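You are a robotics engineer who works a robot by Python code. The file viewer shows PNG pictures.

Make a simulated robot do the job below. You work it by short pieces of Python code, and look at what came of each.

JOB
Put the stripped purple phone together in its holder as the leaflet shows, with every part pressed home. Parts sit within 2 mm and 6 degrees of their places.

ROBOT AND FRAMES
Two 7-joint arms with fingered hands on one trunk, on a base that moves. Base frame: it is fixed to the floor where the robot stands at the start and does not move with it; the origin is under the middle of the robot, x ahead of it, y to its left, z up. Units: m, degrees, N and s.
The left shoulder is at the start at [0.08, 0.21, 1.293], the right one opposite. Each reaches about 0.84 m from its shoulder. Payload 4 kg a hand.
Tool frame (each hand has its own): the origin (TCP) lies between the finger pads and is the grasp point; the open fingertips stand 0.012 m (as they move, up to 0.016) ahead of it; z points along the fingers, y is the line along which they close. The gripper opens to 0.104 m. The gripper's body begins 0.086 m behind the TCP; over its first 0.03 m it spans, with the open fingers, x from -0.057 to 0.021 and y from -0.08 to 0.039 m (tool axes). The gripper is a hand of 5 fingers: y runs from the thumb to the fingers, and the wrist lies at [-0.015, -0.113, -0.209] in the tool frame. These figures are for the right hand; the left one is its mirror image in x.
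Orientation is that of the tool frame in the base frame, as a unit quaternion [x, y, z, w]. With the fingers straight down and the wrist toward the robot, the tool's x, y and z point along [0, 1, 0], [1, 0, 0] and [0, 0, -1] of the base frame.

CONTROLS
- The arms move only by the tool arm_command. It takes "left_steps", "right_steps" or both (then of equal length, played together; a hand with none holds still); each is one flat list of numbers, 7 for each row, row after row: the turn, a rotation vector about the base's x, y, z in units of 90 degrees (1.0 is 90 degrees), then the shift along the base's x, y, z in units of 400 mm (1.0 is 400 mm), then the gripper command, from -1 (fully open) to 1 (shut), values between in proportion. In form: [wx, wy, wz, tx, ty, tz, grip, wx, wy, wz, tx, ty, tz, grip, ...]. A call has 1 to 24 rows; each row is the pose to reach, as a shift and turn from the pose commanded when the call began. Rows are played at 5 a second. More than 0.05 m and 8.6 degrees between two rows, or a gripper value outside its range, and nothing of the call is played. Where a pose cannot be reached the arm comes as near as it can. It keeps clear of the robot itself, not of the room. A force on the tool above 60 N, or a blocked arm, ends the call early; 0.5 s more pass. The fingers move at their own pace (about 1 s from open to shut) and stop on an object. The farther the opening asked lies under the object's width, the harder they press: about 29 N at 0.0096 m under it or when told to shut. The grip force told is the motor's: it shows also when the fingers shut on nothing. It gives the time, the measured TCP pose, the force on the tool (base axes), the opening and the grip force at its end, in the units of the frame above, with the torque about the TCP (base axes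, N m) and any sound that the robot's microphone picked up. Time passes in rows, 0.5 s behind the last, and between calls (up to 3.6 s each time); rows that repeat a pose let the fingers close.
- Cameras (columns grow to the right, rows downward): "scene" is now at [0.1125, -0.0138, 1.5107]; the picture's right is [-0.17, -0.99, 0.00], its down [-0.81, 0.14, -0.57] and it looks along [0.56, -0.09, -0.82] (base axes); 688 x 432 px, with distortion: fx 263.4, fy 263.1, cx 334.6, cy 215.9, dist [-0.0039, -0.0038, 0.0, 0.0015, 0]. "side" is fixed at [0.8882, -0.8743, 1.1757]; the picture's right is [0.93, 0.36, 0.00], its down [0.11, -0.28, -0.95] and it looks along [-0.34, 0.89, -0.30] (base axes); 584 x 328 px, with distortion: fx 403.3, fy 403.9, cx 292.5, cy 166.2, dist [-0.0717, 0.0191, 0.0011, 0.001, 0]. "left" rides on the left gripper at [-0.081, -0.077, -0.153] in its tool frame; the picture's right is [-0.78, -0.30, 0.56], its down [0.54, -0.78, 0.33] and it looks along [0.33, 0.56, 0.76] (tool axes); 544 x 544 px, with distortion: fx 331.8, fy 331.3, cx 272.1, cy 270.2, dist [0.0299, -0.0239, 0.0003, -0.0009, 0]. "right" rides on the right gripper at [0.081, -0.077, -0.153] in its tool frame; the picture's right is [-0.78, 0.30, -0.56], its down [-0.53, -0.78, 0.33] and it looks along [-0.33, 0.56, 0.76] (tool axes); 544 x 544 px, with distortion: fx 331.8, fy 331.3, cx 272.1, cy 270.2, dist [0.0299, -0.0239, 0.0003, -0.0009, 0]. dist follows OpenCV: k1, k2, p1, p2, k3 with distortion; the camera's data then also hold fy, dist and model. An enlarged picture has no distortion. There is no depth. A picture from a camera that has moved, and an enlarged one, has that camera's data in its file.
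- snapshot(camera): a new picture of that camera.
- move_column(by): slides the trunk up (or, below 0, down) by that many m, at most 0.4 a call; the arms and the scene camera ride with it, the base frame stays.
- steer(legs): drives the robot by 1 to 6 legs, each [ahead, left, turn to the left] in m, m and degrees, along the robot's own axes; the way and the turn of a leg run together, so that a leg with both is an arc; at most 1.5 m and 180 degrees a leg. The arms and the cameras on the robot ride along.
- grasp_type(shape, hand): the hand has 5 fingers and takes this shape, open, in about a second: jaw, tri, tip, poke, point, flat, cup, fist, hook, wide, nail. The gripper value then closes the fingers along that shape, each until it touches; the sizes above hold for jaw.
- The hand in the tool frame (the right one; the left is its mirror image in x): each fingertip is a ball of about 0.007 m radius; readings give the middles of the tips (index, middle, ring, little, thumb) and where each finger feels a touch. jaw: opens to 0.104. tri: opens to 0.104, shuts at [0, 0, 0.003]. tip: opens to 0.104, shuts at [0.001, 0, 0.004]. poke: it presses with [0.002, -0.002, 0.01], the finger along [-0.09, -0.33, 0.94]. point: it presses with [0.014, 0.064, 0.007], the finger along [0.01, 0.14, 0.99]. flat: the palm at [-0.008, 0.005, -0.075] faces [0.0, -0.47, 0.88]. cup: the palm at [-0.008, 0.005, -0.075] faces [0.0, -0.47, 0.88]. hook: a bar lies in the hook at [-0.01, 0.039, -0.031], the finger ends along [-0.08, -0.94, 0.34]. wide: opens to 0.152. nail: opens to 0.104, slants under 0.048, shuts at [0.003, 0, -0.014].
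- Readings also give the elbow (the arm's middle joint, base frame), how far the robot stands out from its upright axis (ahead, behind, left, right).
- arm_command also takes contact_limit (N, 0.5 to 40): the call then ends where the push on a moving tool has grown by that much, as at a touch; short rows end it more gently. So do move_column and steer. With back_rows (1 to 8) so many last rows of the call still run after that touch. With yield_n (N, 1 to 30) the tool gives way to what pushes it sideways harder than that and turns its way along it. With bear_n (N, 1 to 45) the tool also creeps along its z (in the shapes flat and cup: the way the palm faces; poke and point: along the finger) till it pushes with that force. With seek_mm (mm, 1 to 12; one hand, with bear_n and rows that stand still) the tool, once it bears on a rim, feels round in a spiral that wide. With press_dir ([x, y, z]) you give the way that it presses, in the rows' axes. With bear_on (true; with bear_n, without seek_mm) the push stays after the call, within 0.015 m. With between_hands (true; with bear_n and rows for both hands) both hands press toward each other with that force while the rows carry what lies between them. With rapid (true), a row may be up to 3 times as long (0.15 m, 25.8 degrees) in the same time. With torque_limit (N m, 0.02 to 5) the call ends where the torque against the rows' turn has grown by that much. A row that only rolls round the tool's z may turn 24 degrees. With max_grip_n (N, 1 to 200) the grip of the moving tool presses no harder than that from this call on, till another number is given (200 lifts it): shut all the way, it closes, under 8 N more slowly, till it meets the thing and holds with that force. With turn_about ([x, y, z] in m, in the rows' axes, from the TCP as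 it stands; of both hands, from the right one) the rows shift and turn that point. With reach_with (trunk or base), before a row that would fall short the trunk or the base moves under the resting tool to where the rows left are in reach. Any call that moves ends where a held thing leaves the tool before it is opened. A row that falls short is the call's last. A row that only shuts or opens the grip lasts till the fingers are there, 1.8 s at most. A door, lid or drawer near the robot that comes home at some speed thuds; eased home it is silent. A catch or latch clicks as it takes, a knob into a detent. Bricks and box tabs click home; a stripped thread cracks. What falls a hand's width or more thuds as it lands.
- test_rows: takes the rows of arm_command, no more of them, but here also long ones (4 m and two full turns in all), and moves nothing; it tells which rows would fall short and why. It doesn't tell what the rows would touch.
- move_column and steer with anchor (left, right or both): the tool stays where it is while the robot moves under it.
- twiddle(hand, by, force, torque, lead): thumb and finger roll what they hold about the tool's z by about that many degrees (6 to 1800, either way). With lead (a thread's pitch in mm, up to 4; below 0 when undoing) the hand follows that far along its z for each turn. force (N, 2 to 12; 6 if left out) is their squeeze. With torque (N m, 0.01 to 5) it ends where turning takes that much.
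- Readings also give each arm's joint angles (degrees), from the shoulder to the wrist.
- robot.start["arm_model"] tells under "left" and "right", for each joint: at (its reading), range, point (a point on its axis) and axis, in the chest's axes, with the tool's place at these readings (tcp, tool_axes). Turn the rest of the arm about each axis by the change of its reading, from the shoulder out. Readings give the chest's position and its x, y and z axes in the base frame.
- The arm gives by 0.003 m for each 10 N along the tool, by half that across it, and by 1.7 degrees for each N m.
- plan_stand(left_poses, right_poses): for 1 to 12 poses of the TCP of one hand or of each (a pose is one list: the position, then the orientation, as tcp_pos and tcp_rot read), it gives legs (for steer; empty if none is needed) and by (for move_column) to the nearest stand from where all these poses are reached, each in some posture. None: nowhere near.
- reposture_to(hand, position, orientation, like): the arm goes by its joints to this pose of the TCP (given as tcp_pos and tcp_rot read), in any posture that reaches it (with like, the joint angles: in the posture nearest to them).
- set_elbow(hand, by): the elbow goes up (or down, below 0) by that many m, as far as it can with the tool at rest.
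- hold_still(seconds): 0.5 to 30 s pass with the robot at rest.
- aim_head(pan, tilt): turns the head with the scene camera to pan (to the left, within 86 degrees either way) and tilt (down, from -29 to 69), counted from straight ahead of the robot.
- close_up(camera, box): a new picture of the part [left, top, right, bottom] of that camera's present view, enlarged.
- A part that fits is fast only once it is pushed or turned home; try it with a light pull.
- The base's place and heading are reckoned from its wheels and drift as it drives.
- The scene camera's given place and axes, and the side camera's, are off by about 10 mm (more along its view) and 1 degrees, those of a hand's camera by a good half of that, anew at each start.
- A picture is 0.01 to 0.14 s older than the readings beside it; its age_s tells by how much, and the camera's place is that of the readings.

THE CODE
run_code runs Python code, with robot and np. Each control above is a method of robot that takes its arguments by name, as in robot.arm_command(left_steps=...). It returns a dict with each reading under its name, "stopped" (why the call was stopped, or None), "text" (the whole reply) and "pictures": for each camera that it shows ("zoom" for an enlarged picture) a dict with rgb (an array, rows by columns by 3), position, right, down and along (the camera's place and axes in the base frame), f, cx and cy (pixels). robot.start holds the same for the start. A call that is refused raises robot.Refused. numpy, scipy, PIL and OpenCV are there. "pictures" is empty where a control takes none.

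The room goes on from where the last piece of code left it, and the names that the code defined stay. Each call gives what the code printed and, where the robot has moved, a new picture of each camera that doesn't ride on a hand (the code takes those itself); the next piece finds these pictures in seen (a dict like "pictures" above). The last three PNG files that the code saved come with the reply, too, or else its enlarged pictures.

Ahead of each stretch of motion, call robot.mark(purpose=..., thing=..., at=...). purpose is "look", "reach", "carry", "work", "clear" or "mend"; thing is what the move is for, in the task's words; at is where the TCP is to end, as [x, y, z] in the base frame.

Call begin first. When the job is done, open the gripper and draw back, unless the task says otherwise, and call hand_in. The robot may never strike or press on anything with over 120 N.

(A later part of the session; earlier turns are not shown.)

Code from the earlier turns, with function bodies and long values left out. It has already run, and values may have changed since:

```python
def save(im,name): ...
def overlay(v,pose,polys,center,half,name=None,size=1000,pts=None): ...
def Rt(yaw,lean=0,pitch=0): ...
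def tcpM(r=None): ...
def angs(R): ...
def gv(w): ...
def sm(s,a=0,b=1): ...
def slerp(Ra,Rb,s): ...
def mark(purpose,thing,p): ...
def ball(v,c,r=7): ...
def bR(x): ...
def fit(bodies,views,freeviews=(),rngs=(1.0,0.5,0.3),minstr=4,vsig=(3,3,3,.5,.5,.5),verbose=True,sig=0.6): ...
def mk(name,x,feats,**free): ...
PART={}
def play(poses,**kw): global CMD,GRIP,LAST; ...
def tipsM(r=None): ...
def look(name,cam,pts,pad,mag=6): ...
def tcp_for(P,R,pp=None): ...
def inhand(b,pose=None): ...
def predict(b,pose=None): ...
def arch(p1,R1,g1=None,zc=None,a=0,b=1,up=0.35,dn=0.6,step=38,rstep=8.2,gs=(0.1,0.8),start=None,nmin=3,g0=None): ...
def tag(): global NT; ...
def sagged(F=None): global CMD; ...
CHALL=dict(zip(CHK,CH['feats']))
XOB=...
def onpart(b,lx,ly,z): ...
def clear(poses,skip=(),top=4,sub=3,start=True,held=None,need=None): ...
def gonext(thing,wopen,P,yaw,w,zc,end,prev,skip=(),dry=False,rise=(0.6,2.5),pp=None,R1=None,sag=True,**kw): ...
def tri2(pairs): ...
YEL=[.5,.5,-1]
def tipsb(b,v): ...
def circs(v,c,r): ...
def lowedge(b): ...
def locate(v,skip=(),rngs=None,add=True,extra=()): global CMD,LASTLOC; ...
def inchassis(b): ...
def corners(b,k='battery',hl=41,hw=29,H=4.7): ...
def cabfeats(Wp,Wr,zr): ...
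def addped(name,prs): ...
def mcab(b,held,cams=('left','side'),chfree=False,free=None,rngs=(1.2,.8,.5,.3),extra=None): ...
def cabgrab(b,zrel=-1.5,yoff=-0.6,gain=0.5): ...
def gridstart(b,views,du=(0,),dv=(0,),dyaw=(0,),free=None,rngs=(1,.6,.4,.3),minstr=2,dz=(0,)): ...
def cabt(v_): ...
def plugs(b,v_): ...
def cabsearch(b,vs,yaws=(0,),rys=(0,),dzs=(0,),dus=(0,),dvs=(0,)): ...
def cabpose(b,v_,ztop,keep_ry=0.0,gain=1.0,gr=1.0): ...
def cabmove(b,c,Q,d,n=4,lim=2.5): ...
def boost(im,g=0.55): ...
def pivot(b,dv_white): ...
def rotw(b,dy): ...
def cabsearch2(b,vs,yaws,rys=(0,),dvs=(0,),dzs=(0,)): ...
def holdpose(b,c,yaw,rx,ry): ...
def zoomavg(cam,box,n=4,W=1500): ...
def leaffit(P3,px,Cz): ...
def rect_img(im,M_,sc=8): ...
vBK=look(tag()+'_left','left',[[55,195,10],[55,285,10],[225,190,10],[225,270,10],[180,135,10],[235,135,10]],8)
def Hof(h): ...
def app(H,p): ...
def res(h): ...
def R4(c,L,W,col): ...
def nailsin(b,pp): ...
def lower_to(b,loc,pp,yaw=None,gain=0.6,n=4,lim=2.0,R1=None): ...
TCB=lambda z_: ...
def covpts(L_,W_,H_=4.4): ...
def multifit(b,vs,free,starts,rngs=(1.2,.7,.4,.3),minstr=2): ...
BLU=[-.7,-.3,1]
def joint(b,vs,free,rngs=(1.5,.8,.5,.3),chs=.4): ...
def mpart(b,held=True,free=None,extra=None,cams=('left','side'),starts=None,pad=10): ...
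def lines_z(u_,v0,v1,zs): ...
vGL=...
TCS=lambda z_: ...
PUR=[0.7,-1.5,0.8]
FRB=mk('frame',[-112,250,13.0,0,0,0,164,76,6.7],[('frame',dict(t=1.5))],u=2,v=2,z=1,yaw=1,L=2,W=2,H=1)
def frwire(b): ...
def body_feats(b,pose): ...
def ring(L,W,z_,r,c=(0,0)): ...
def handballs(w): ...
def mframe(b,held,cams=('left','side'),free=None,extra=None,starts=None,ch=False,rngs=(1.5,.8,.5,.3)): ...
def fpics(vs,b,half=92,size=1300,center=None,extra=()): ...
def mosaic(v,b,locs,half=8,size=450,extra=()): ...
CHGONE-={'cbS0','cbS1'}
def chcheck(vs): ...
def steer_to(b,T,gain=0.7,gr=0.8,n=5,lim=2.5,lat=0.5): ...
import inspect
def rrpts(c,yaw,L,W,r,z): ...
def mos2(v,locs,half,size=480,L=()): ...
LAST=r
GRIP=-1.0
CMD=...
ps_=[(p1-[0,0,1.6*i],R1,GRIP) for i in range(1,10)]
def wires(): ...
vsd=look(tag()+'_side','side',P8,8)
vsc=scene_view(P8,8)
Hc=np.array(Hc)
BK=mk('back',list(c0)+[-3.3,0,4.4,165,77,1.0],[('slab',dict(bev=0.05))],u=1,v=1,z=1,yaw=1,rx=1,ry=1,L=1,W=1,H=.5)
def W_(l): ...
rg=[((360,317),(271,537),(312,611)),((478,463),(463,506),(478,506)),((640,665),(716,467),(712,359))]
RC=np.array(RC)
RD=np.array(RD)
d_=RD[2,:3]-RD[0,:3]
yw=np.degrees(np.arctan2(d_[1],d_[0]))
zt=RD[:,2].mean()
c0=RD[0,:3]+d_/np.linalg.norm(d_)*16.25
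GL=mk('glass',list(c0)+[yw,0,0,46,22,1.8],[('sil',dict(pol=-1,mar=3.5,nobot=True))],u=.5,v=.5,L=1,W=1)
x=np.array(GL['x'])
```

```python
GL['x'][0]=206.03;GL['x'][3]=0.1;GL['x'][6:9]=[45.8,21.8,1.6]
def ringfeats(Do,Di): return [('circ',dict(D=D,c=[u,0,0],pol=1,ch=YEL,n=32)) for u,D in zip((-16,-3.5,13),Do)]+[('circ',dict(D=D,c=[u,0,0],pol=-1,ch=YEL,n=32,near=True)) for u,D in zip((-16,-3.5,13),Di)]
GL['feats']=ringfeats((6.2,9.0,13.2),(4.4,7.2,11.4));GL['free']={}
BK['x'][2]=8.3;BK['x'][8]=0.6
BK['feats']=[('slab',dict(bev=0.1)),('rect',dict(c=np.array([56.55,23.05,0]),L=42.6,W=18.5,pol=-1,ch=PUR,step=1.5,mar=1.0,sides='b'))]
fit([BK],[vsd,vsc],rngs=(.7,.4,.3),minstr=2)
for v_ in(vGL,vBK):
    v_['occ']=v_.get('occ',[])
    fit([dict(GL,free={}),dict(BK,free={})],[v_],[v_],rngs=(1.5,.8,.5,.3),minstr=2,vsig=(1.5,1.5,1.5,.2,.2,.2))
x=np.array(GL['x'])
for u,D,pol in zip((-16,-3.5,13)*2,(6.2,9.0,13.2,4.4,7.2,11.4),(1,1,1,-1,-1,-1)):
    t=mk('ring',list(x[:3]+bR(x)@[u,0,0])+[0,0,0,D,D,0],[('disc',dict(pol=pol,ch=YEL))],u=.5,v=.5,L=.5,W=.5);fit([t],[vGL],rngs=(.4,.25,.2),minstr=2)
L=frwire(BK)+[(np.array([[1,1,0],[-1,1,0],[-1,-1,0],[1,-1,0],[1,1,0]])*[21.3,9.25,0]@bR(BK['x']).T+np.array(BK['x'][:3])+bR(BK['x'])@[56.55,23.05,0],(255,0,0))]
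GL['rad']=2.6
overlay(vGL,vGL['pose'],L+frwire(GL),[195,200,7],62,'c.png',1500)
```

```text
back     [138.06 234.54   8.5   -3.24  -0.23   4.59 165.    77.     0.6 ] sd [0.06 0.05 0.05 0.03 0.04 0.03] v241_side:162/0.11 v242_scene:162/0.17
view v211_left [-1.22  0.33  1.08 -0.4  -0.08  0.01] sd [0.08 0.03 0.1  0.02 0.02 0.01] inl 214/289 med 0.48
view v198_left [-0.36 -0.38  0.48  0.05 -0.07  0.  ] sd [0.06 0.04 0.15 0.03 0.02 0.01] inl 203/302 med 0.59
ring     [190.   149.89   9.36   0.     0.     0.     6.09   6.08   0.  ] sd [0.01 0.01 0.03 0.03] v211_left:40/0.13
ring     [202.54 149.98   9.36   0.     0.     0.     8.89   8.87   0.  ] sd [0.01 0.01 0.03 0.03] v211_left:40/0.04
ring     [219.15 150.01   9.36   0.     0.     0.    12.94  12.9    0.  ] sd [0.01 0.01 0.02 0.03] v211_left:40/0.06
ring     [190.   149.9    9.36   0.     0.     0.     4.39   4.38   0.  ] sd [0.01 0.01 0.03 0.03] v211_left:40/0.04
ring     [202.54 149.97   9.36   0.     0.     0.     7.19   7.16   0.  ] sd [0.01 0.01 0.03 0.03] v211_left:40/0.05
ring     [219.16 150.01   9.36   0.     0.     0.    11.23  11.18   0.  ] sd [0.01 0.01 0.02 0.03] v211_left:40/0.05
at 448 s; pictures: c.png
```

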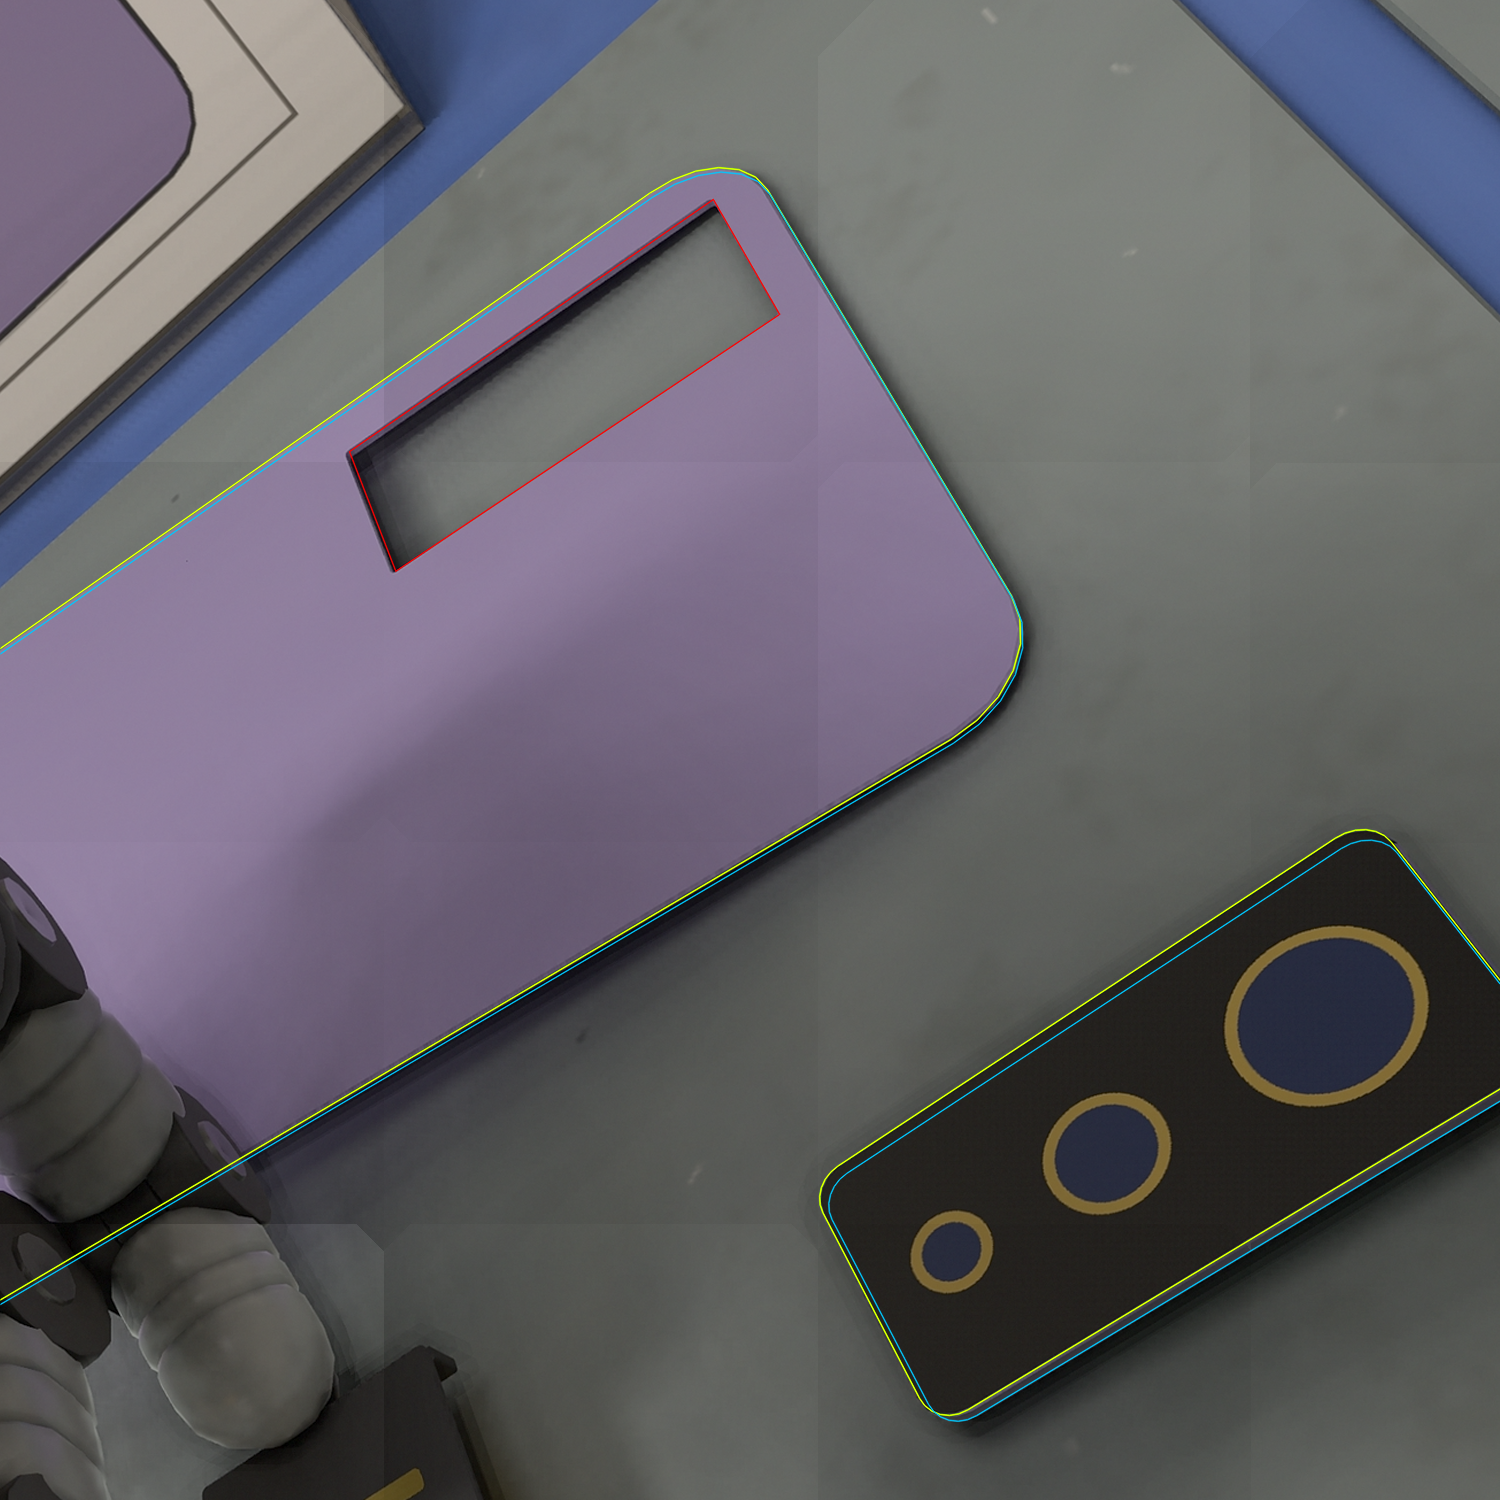

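```python
GL['feats']=ringfeats((6.08,8.86,12.9),(4.37,7.14,11.15))
PART['glass']=GL;PART['back']=BK;FRB['gone']=True
XOB['frameP']=(0.15,0.15,0.2,165,77,0,27.0);XOB['back2']=(97,237,-3.2,83,77,0,15.2);XOB.pop('back',None);XOB.pop('glass',None)
CHGONE.add('rim')
CHALL['frameF']=None;CHALL.pop('frameF')
x=np.array(BK['x']);Rg=bR(x)@Rt(0,0,0);print(np.round(angs(Rg),2))
PPT=np.array([0.1,-0.7,3.8])
GLOC=np.array([-4.0,-0.3,-0.3])
Pg=x[:3]+bR(x)@GLOC;print(Pg,tcp_for(Pg,Rg,PPT))
ps_=gonext('back cover',63,Pg+[0,0,11],None,92,50,Pg,'purple frame',dry=True,pp=PPT,R1=Rg,rise=(1.5,),gs=(.25,.7),dn=0.6)
print(len(ps_));print(np.round([p[0] for p in ps_],1))
```

```text
[-3.26  4.59 -0.23]
[134.0405 234.4705   8.526 ] [133.4298 235.2127   4.7822]
  clear: plate -16.2(body@10.3), back2 -15.5(curl@13.3), s1 -15.4(body@10.0), restCB -14.4(thumb2@15.3), frameP -12.7(body@9.7)  n=23
Traceback (most recent call last):
  File "code331", line 10, in <module>
    ps_=gonext('back cover',63,Pg+[0,0,11],None,92,50,Pg,'purple frame',dry=True,pp=PPT,R1=Rg,rise=(1.5,),gs=(.25,.7),dn=0.6)
  File "code133", line 38, in gonext
    ps_=arch(pt,R1,gv(w),zc=zc,start=(pre[-1][0],Ra),g0=g1,**k);clear(ps_[1:],skip=skip,start=False,top=5)
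                                                                ~~~~~^^^^^^^^^^^^^^^^^^^^^^^^^^^^^^^^^^^^^
  File "code133", line 20, in clear
    if not start and len(poses)>1 and m<(GUARD if need is None else need): raise RuntimeError('too close')
                                                                           ^^^^^^^^^^^^^^^^^^^^^^^^^^^^^^^
RuntimeError: too close
at 448 s; pictures: none, as the robot has not moved
```

```python
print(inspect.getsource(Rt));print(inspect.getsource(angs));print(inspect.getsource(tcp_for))
import types,dis
mine=set('R0 RC RD Hc c0 x L W_ P8 rg cs src st Q off t d_ yw zt ks va vb vd vl z nm f_ GL BK PPB PPT GLOC Pg Rg c R1 p0 p1 Ra g1 g2 pt ps_ v v_ p_ x0 a X e X2 e2 X3 e3 d u D pol c_ ims r_ w kw ps fn i mos2 wires rrpts ringfeats _'.split())
def gl(code):
    s={i.argval for i in dis.get_instructions(code) if i.opname=='LOAD_GLOBAL'}
    for k in code.co_consts:
        if isinstance(k,types.CodeType): s|=gl(k)
    return s
for k,f in list(globals().items()):
    if isinstance(f,types.FunctionType) and f.__globals__ is globals():
        h=gl(f.__code__)&mine
        if h: print(k,h)
```

```text
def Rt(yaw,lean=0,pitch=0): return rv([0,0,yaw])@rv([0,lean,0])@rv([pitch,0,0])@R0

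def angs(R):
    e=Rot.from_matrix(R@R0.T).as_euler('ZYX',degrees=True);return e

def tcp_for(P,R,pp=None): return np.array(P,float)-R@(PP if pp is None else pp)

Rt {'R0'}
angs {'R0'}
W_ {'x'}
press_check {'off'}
at 448 s; pictures: none, as the robot has not moved
```

```python
R0=np.diag([-1.,1,-1]);print(np.round(angs(CMD[1]),2),np.round(angs(tcpM(LAST)[1]),2),np.round(CMD[0],2))
x=np.array(BK['x']);Rg=bR(x)@Rt(0,0,-0.3);print(np.round(angs(Rg),2))
Pg=x[:3]+bR(x)@GLOC;print(Pg,tcp_for(Pg,Rg,PPT))
ps_=gonext('back cover',63,Pg+[0,0,11],None,92,50,Pg,'purple frame',dry=True,pp=PPT,R1=Rg,rise=(1.5,),gs=(.25,.7),dn=0.6)
print(len(ps_));print(np.round([p[0] for p in ps_],1))
```

```text
[-0.08  0.14 -0.14] [-0.07  0.17 -0.07] [ 1.33  3.21 37.94]
[-3.26  4.59 -0.53]
[134.0405 234.4705   8.526 ] [134.4848 235.1813  12.2993]
  clear: back2 6.8(idx@11.0), frameP 7.9(idx@0.0), back 9.6(idx@11.0), cabOP 10.1(thumb@0.0), batP 10.9(thumb@0.0)  n=12
every row is in reach
left fingertips at the last pose, as now bent (base frame): [[0.881, -0.129, 0.818], [0.847, -0.144, 0.872], [0.837, -0.132, 0.881], [0.83, -0.123, 0.888], [0.818, -0.165, 0.82]]
13
[[  1.4   3.2  40.3]
 [  2.    4.2  44.5]
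 [  7.8  14.3  48.6]
 [ 19.7  35.2  50. ]
 [ 37.4  65.9  50. ]
 [ 56.1  98.6  50. ]
 [ 74.9 131.3  50. ]
 [ 93.6 164.   49.9]
 [112.  196.   46.6]
 [125.6 219.7  39.8]
 [133.  232.5  31.9]
 [134.5 235.2  25.7]
 [134.5 235.2  23.3]]
at 448 s; pictures: scene, side
```

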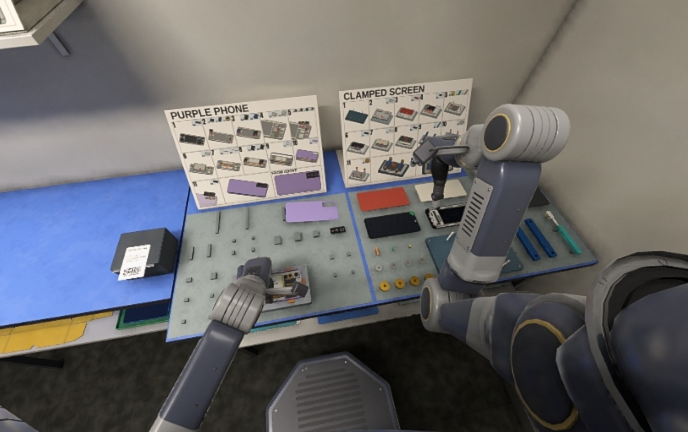

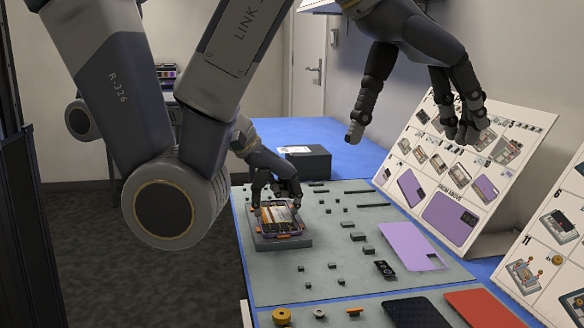

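```python
sagged();p0,Ra=CMD
pre=[(p0+[0,0,3.0],Ra,GRIP)]
pt=tcp_for(Pg+[0,0,11],Rg,PPT)
ps_=arch(pt,Rg,gv(93),zc=50,start=(pre[-1][0],Ra),a=0.1,b=0.9,up=0.3,dn=0.6,nmin=8,gs=(.25,.7));clear(ps_[1:],start=False,top=5)
mark('reach','back cover',tcp_for(Pg,Rg,PPT));r=play(pre+ps_)
def mback(b,extra=(),free=None,held=False):
    t=tipsM();P4=[onpart(b,a,c,b['x'][2]+dz) for a in(-84,84) for c in(-41,41) for dz in(7,-8)];tg=tag()
    vl=look(tg+'_left','left',[t[0],t[4]]+P4+list(extra),8);vd=look(tg+'_side','side',P4+[t[0]+[0,0,20],t[4]+[0,0,20]],8)
    locate(vl,skip=[b['name']] if held else []);vd['occ']=vl['occ'];tipsb(b,vl);return [vl,vd]
b=BK
EX=[[230,140,9],[230,165,9],[125,135,10],[70,135,10],[172,68,7]]
vs=mback(b,EX);fpics(vs,b)
```

```text
clear: back2 7.2(idx@11.0), frameP 7.6(thumb@0.0), cabOP 9.6(thumb@0.0), back 10.0(idx@11.0), batP 10.3(thumb@0.0)  n=12
t=452.0 stop: None | tcp [132.55 232.45  20.9 ] ang [-3.18  4.29 -0.71] F [-0.7 -0.2 -0.7] w 94.7 gf 0.1 idx [-0.2 53.9  3.7] th [  0.8 -53.7   3.9]
   > left joints allow a turn about the tool's z of: [80.0, -50.0]
    err [-1.93 -2.73 -2.4 ] [-0.2  -0.29  0.09]
   true tcp [132.32 232.41  20.11] [-3.12  4.45 -0.87]  read-true [0.23 0.04 0.79] [-0.06 -0.16  0.16] score 244/449
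   tips in part: idx [-6.4 51.4  6.8] mid [-15.   -5.6  58.5] th [ -7.2 -56.2   7.8]
at 452 s; pictures: scene, side, a.png, b.png
```

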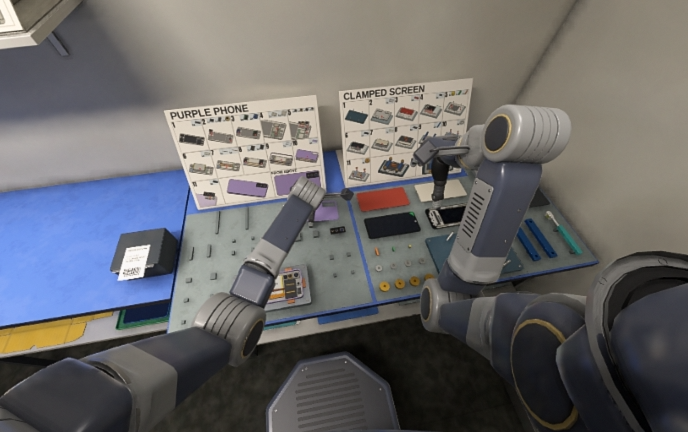

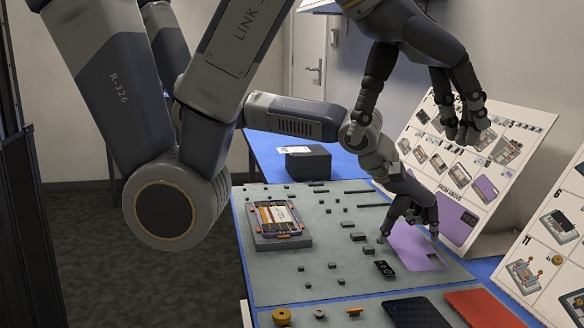

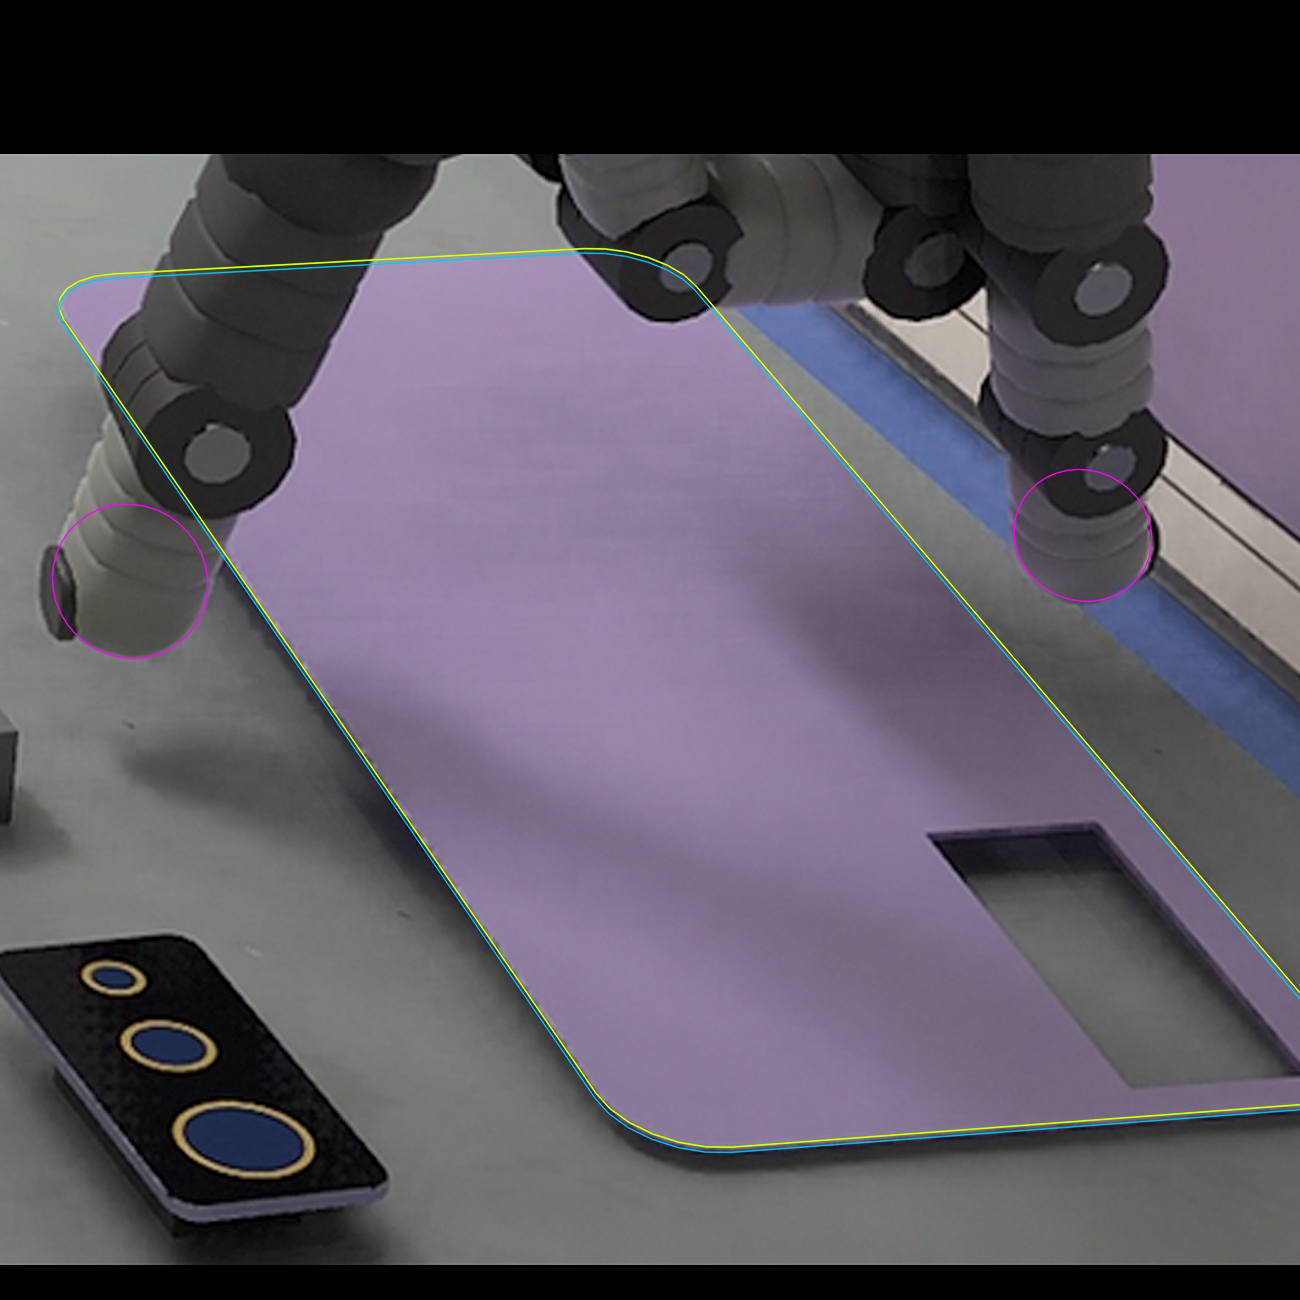

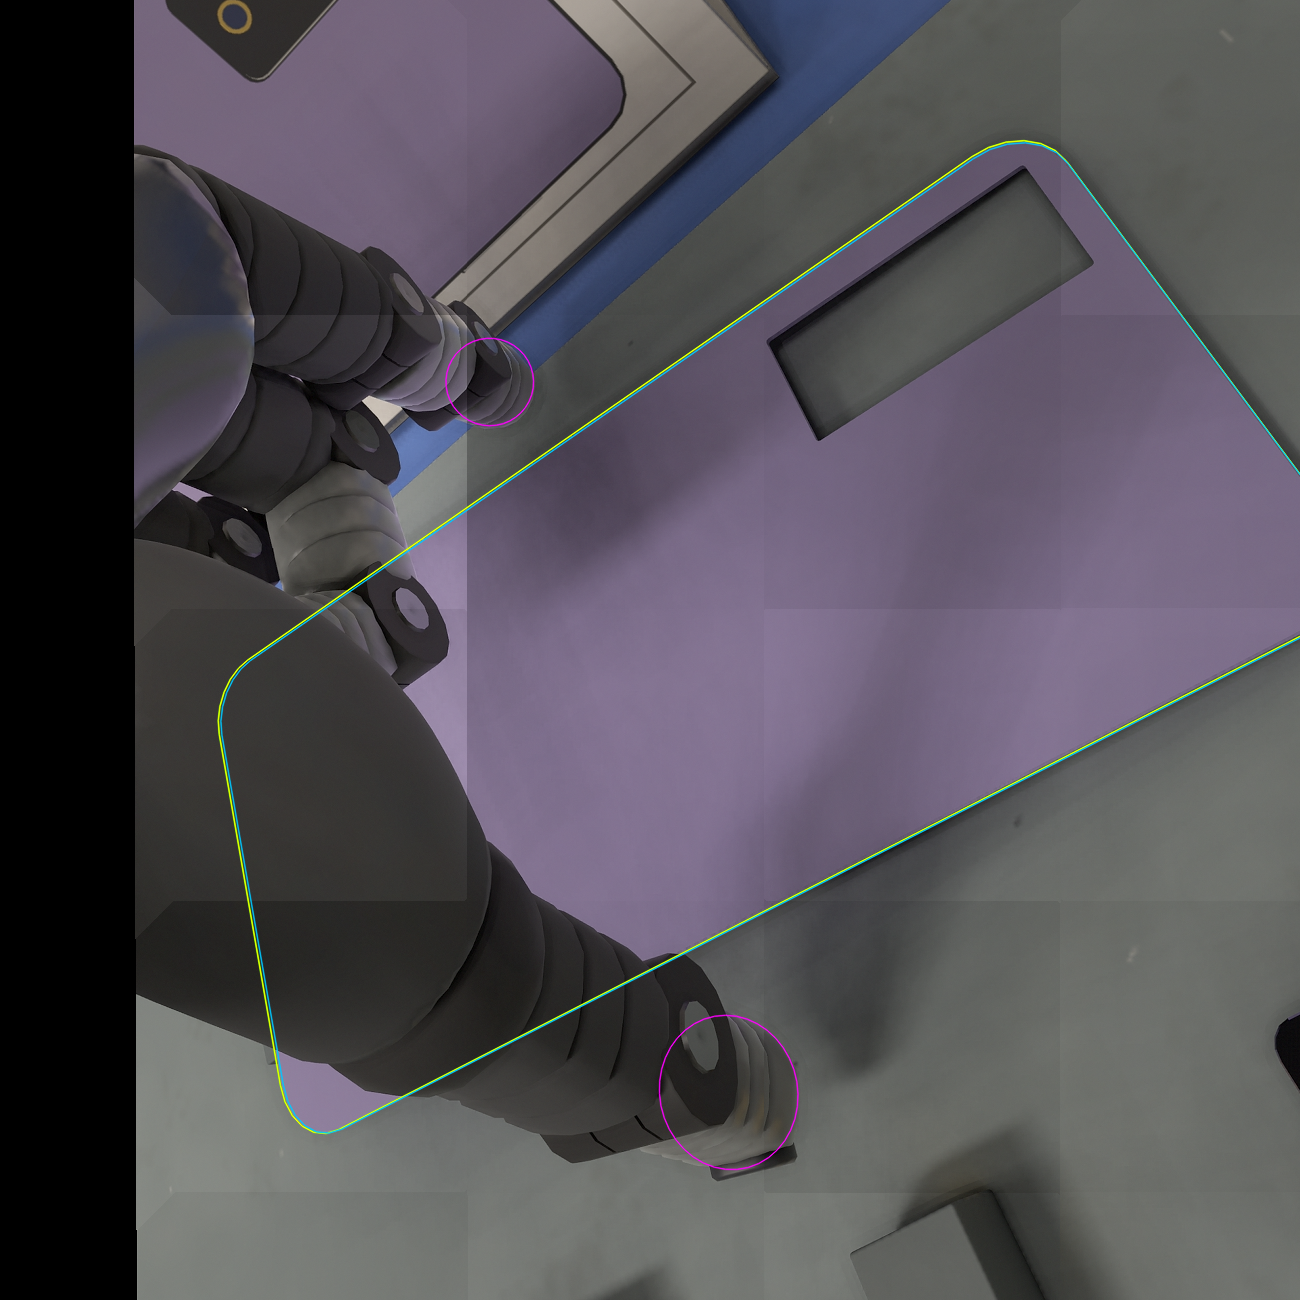

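```python
p0,Ra=CMD
R1=Rt(-3.24,4.55,0.3);pt=np.array([134.6,235.1,12.7]);d=pt-p0;d[:2]*=0.7;R1=slerp(Ra,R1,0.9);print(d)
g0=GRIP;g1=gv(88)
ps_=[(p0+np.r_[d[:2]*min(1,i/2.5),d[2]*sm(i/5)],slerp(Ra,R1,min(1,i/2.5)),g0+(g1-g0)*min(1,i/3)) for i in range(1,6)]
r=play(ps_,contact_limit=2.0)
vs=mback(b,EX);fpics(vs,b);print(np.round(vs[0]['tips'][[0,4]],1))
```

```text
[ 1.5971  1.8815 -7.4135]
t=453.5 stop: None | tcp [134.55 233.28  15.  ] ang [-3.39  4.56  0.45] F [ 0.   0.4 -0.3] w 88.4 gf 0.1 idx [ 0.1 43.3  4.8] th [  0.7 -46.5   3.9]
   > left joints allow a turn about the tool's z of: [80.0, -40.0]
    err [ 0.64 -1.01  2.3 ] [ 0.27  0.   -0.19]
   true tcp [134.74 234.29  15.15] [-3.3   4.76  1.07]  read-true [-0.18 -1.   -0.15] [-0.09 -0.2  -0.62] score 190/345
   tips in part: idx [-3.9 42.9  2.5] mid [-13.1  -5.7  56.5] th [ -4.6 -46.9   1.4]
[[136.8 277.6  11.2]
 [131.  188.   10.5]]
at 454 s; pictures: scene, side, a.png, b.png
```

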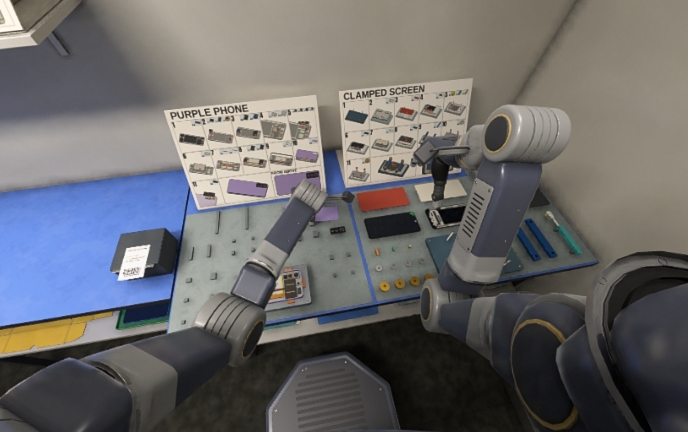

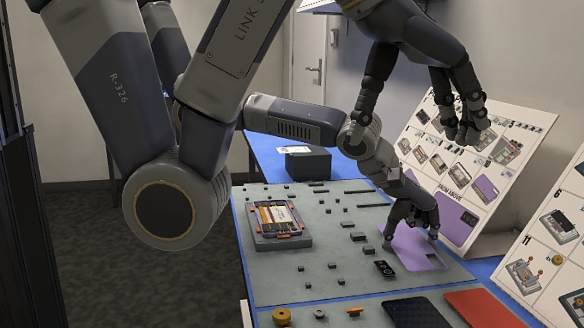

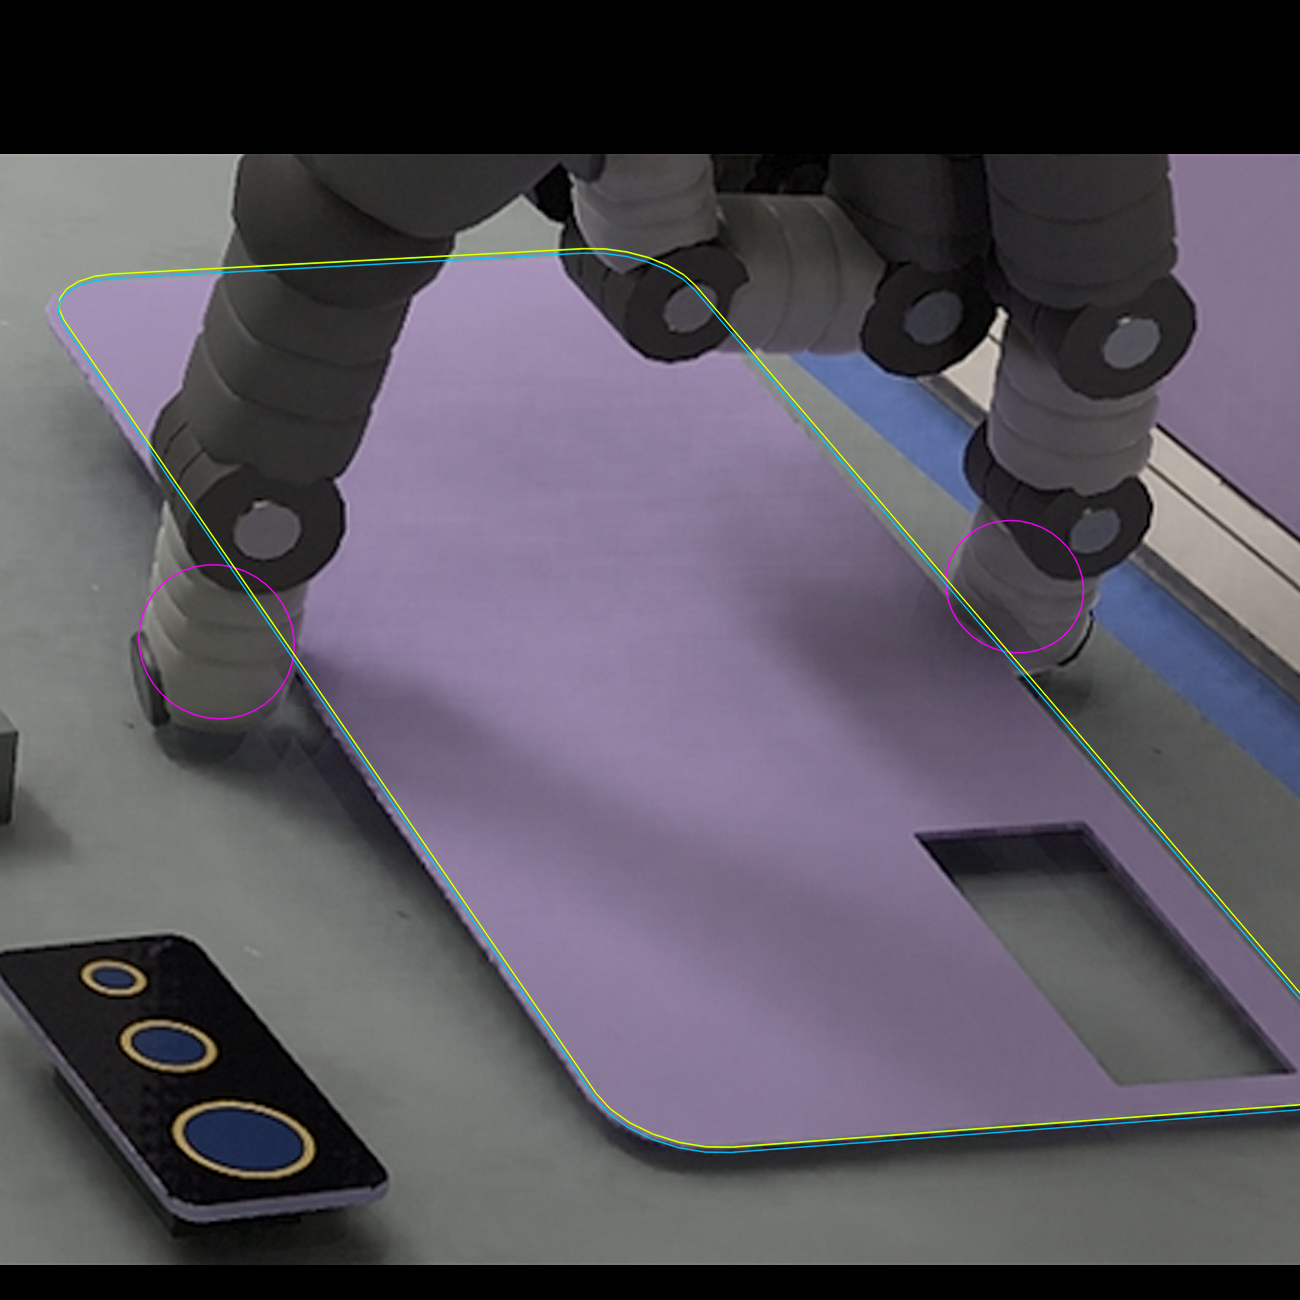

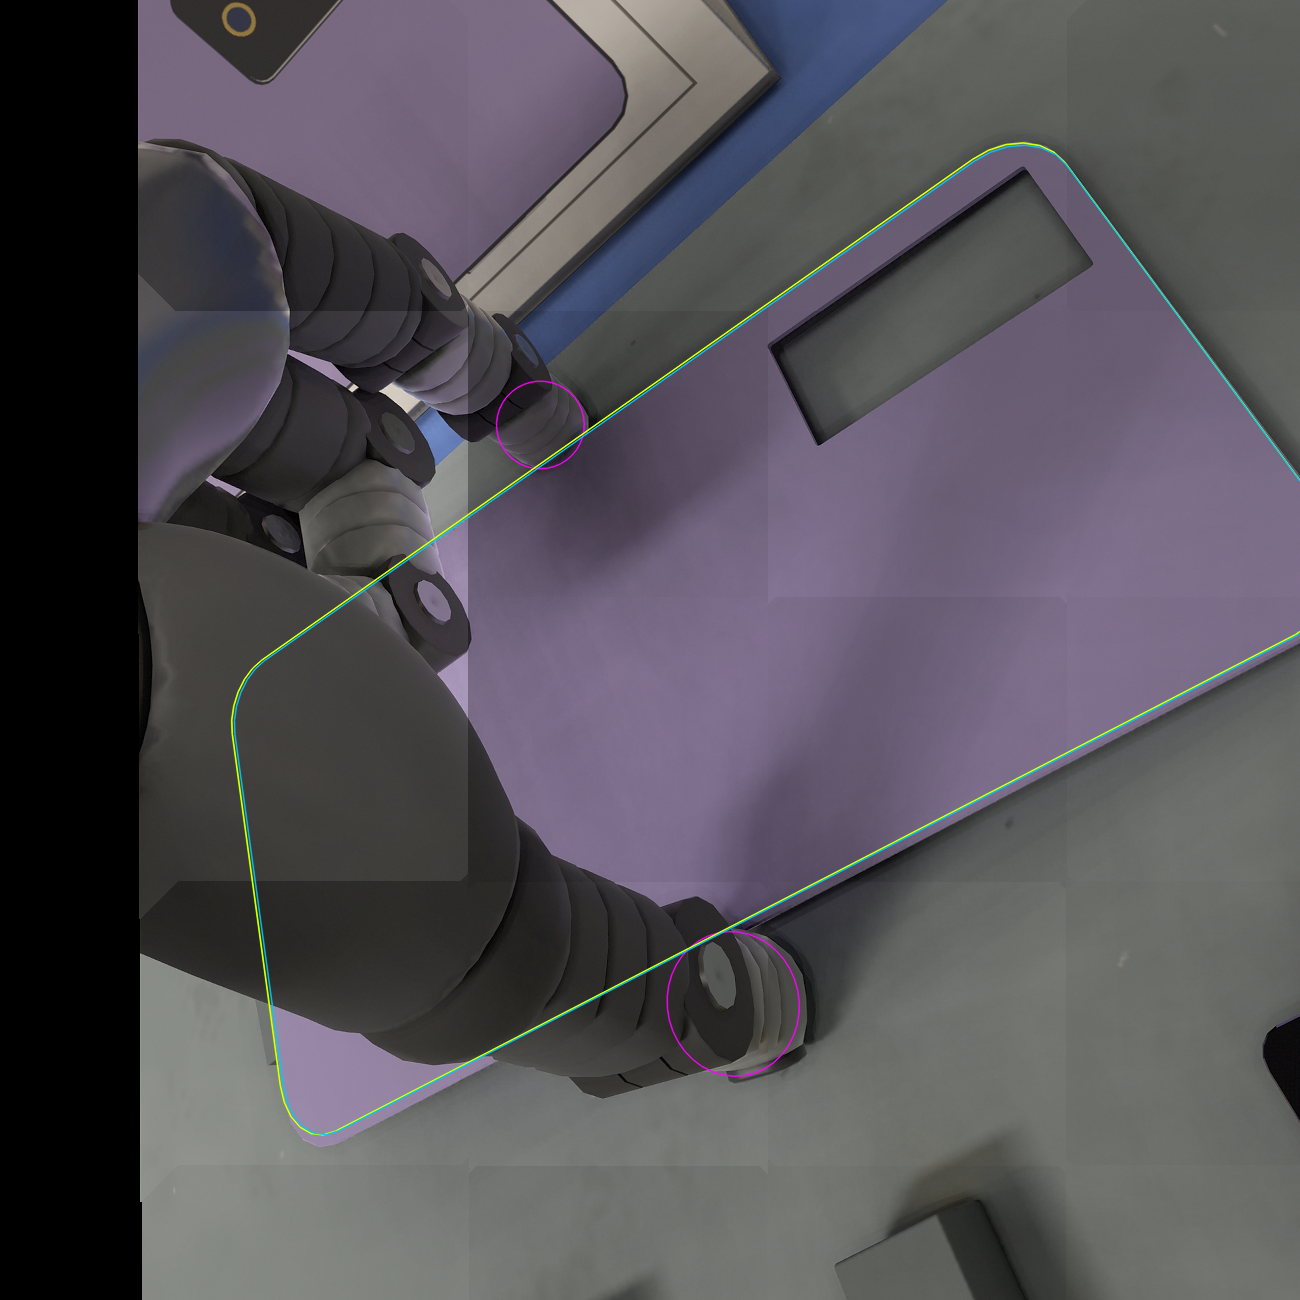

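```python
def mback(b,extra=(),free=None,held=False,vs=None,starts=None):
    if vs is None:
        if held: predict(b)
        t=tipsM();P4=[onpart(b,a,c,b['x'][2]+dz) for a in(-84,84) for c in(-41,41) for dz in(7,-8)];tg=tag()
        vl=look(tg+'_left','left',[t[0],t[4]]+P4+list(extra),8);vd=look(tg+'_side','side',P4+[t[0]+[0,0,20],t[4]+[0,0,20]],8)
    else: vl,vd=vs
    locate(vl,skip=[b['name']]);vd['occ']=vl['occ']
    if held: predict(b)
    multifit(b,[vl,vd],free or dict(u=1.5,v=1.5,z=1,yaw=1,rx=1,ry=1),starts or [(0,dv,dz) for dv in(-1,0,1) for dz in(-.7,0,.7)])
    if held: inhand(b)
    tipsb(b,vl);return [vl,vd]
vs=mback(b,vs=vs);fpics(vs,b);print(np.round(vs[0]['tips'][[0,4]],1))
t=vs[0]['tips'];vd=vs[1]
L=[(ball(vd,t[0],7),(255,0,255)),(ball(vd,t[4],8),(255,0,255))]+frwire(b)
save(np.hstack([overlay(vd,vd['pose'],L,t[4]-[0,0,2],15,size=750),overlay(vd,vd['pose'],L,t[0]-[0,0,2],15,size=750)]),'c.png')
```

```text
true tcp [134.73 234.35  14.12] [-3.36  4.79  0.36]  read-true [-0.18 -1.06  0.89] [-0.03 -0.23  0.09] score 182/313
back     [138.32 233.04   8.55  -3.1   -0.26   4.29 165.    77.     0.6 ] sd [0.01 0.01 0.02 0.01 0.03 0.02] v244_left:88/0.21 v244_side:130/0.18
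   score 170
   tips in part: idx [-4.  44.4  1. ] mid [-13.   -3.5  55.5] th [ -5.  -45.4   0.9]
[[136.8 277.6   9.6]
 [131.  188.   10. ]]
at 454 s; pictures: a.png, b.png, c.png
```

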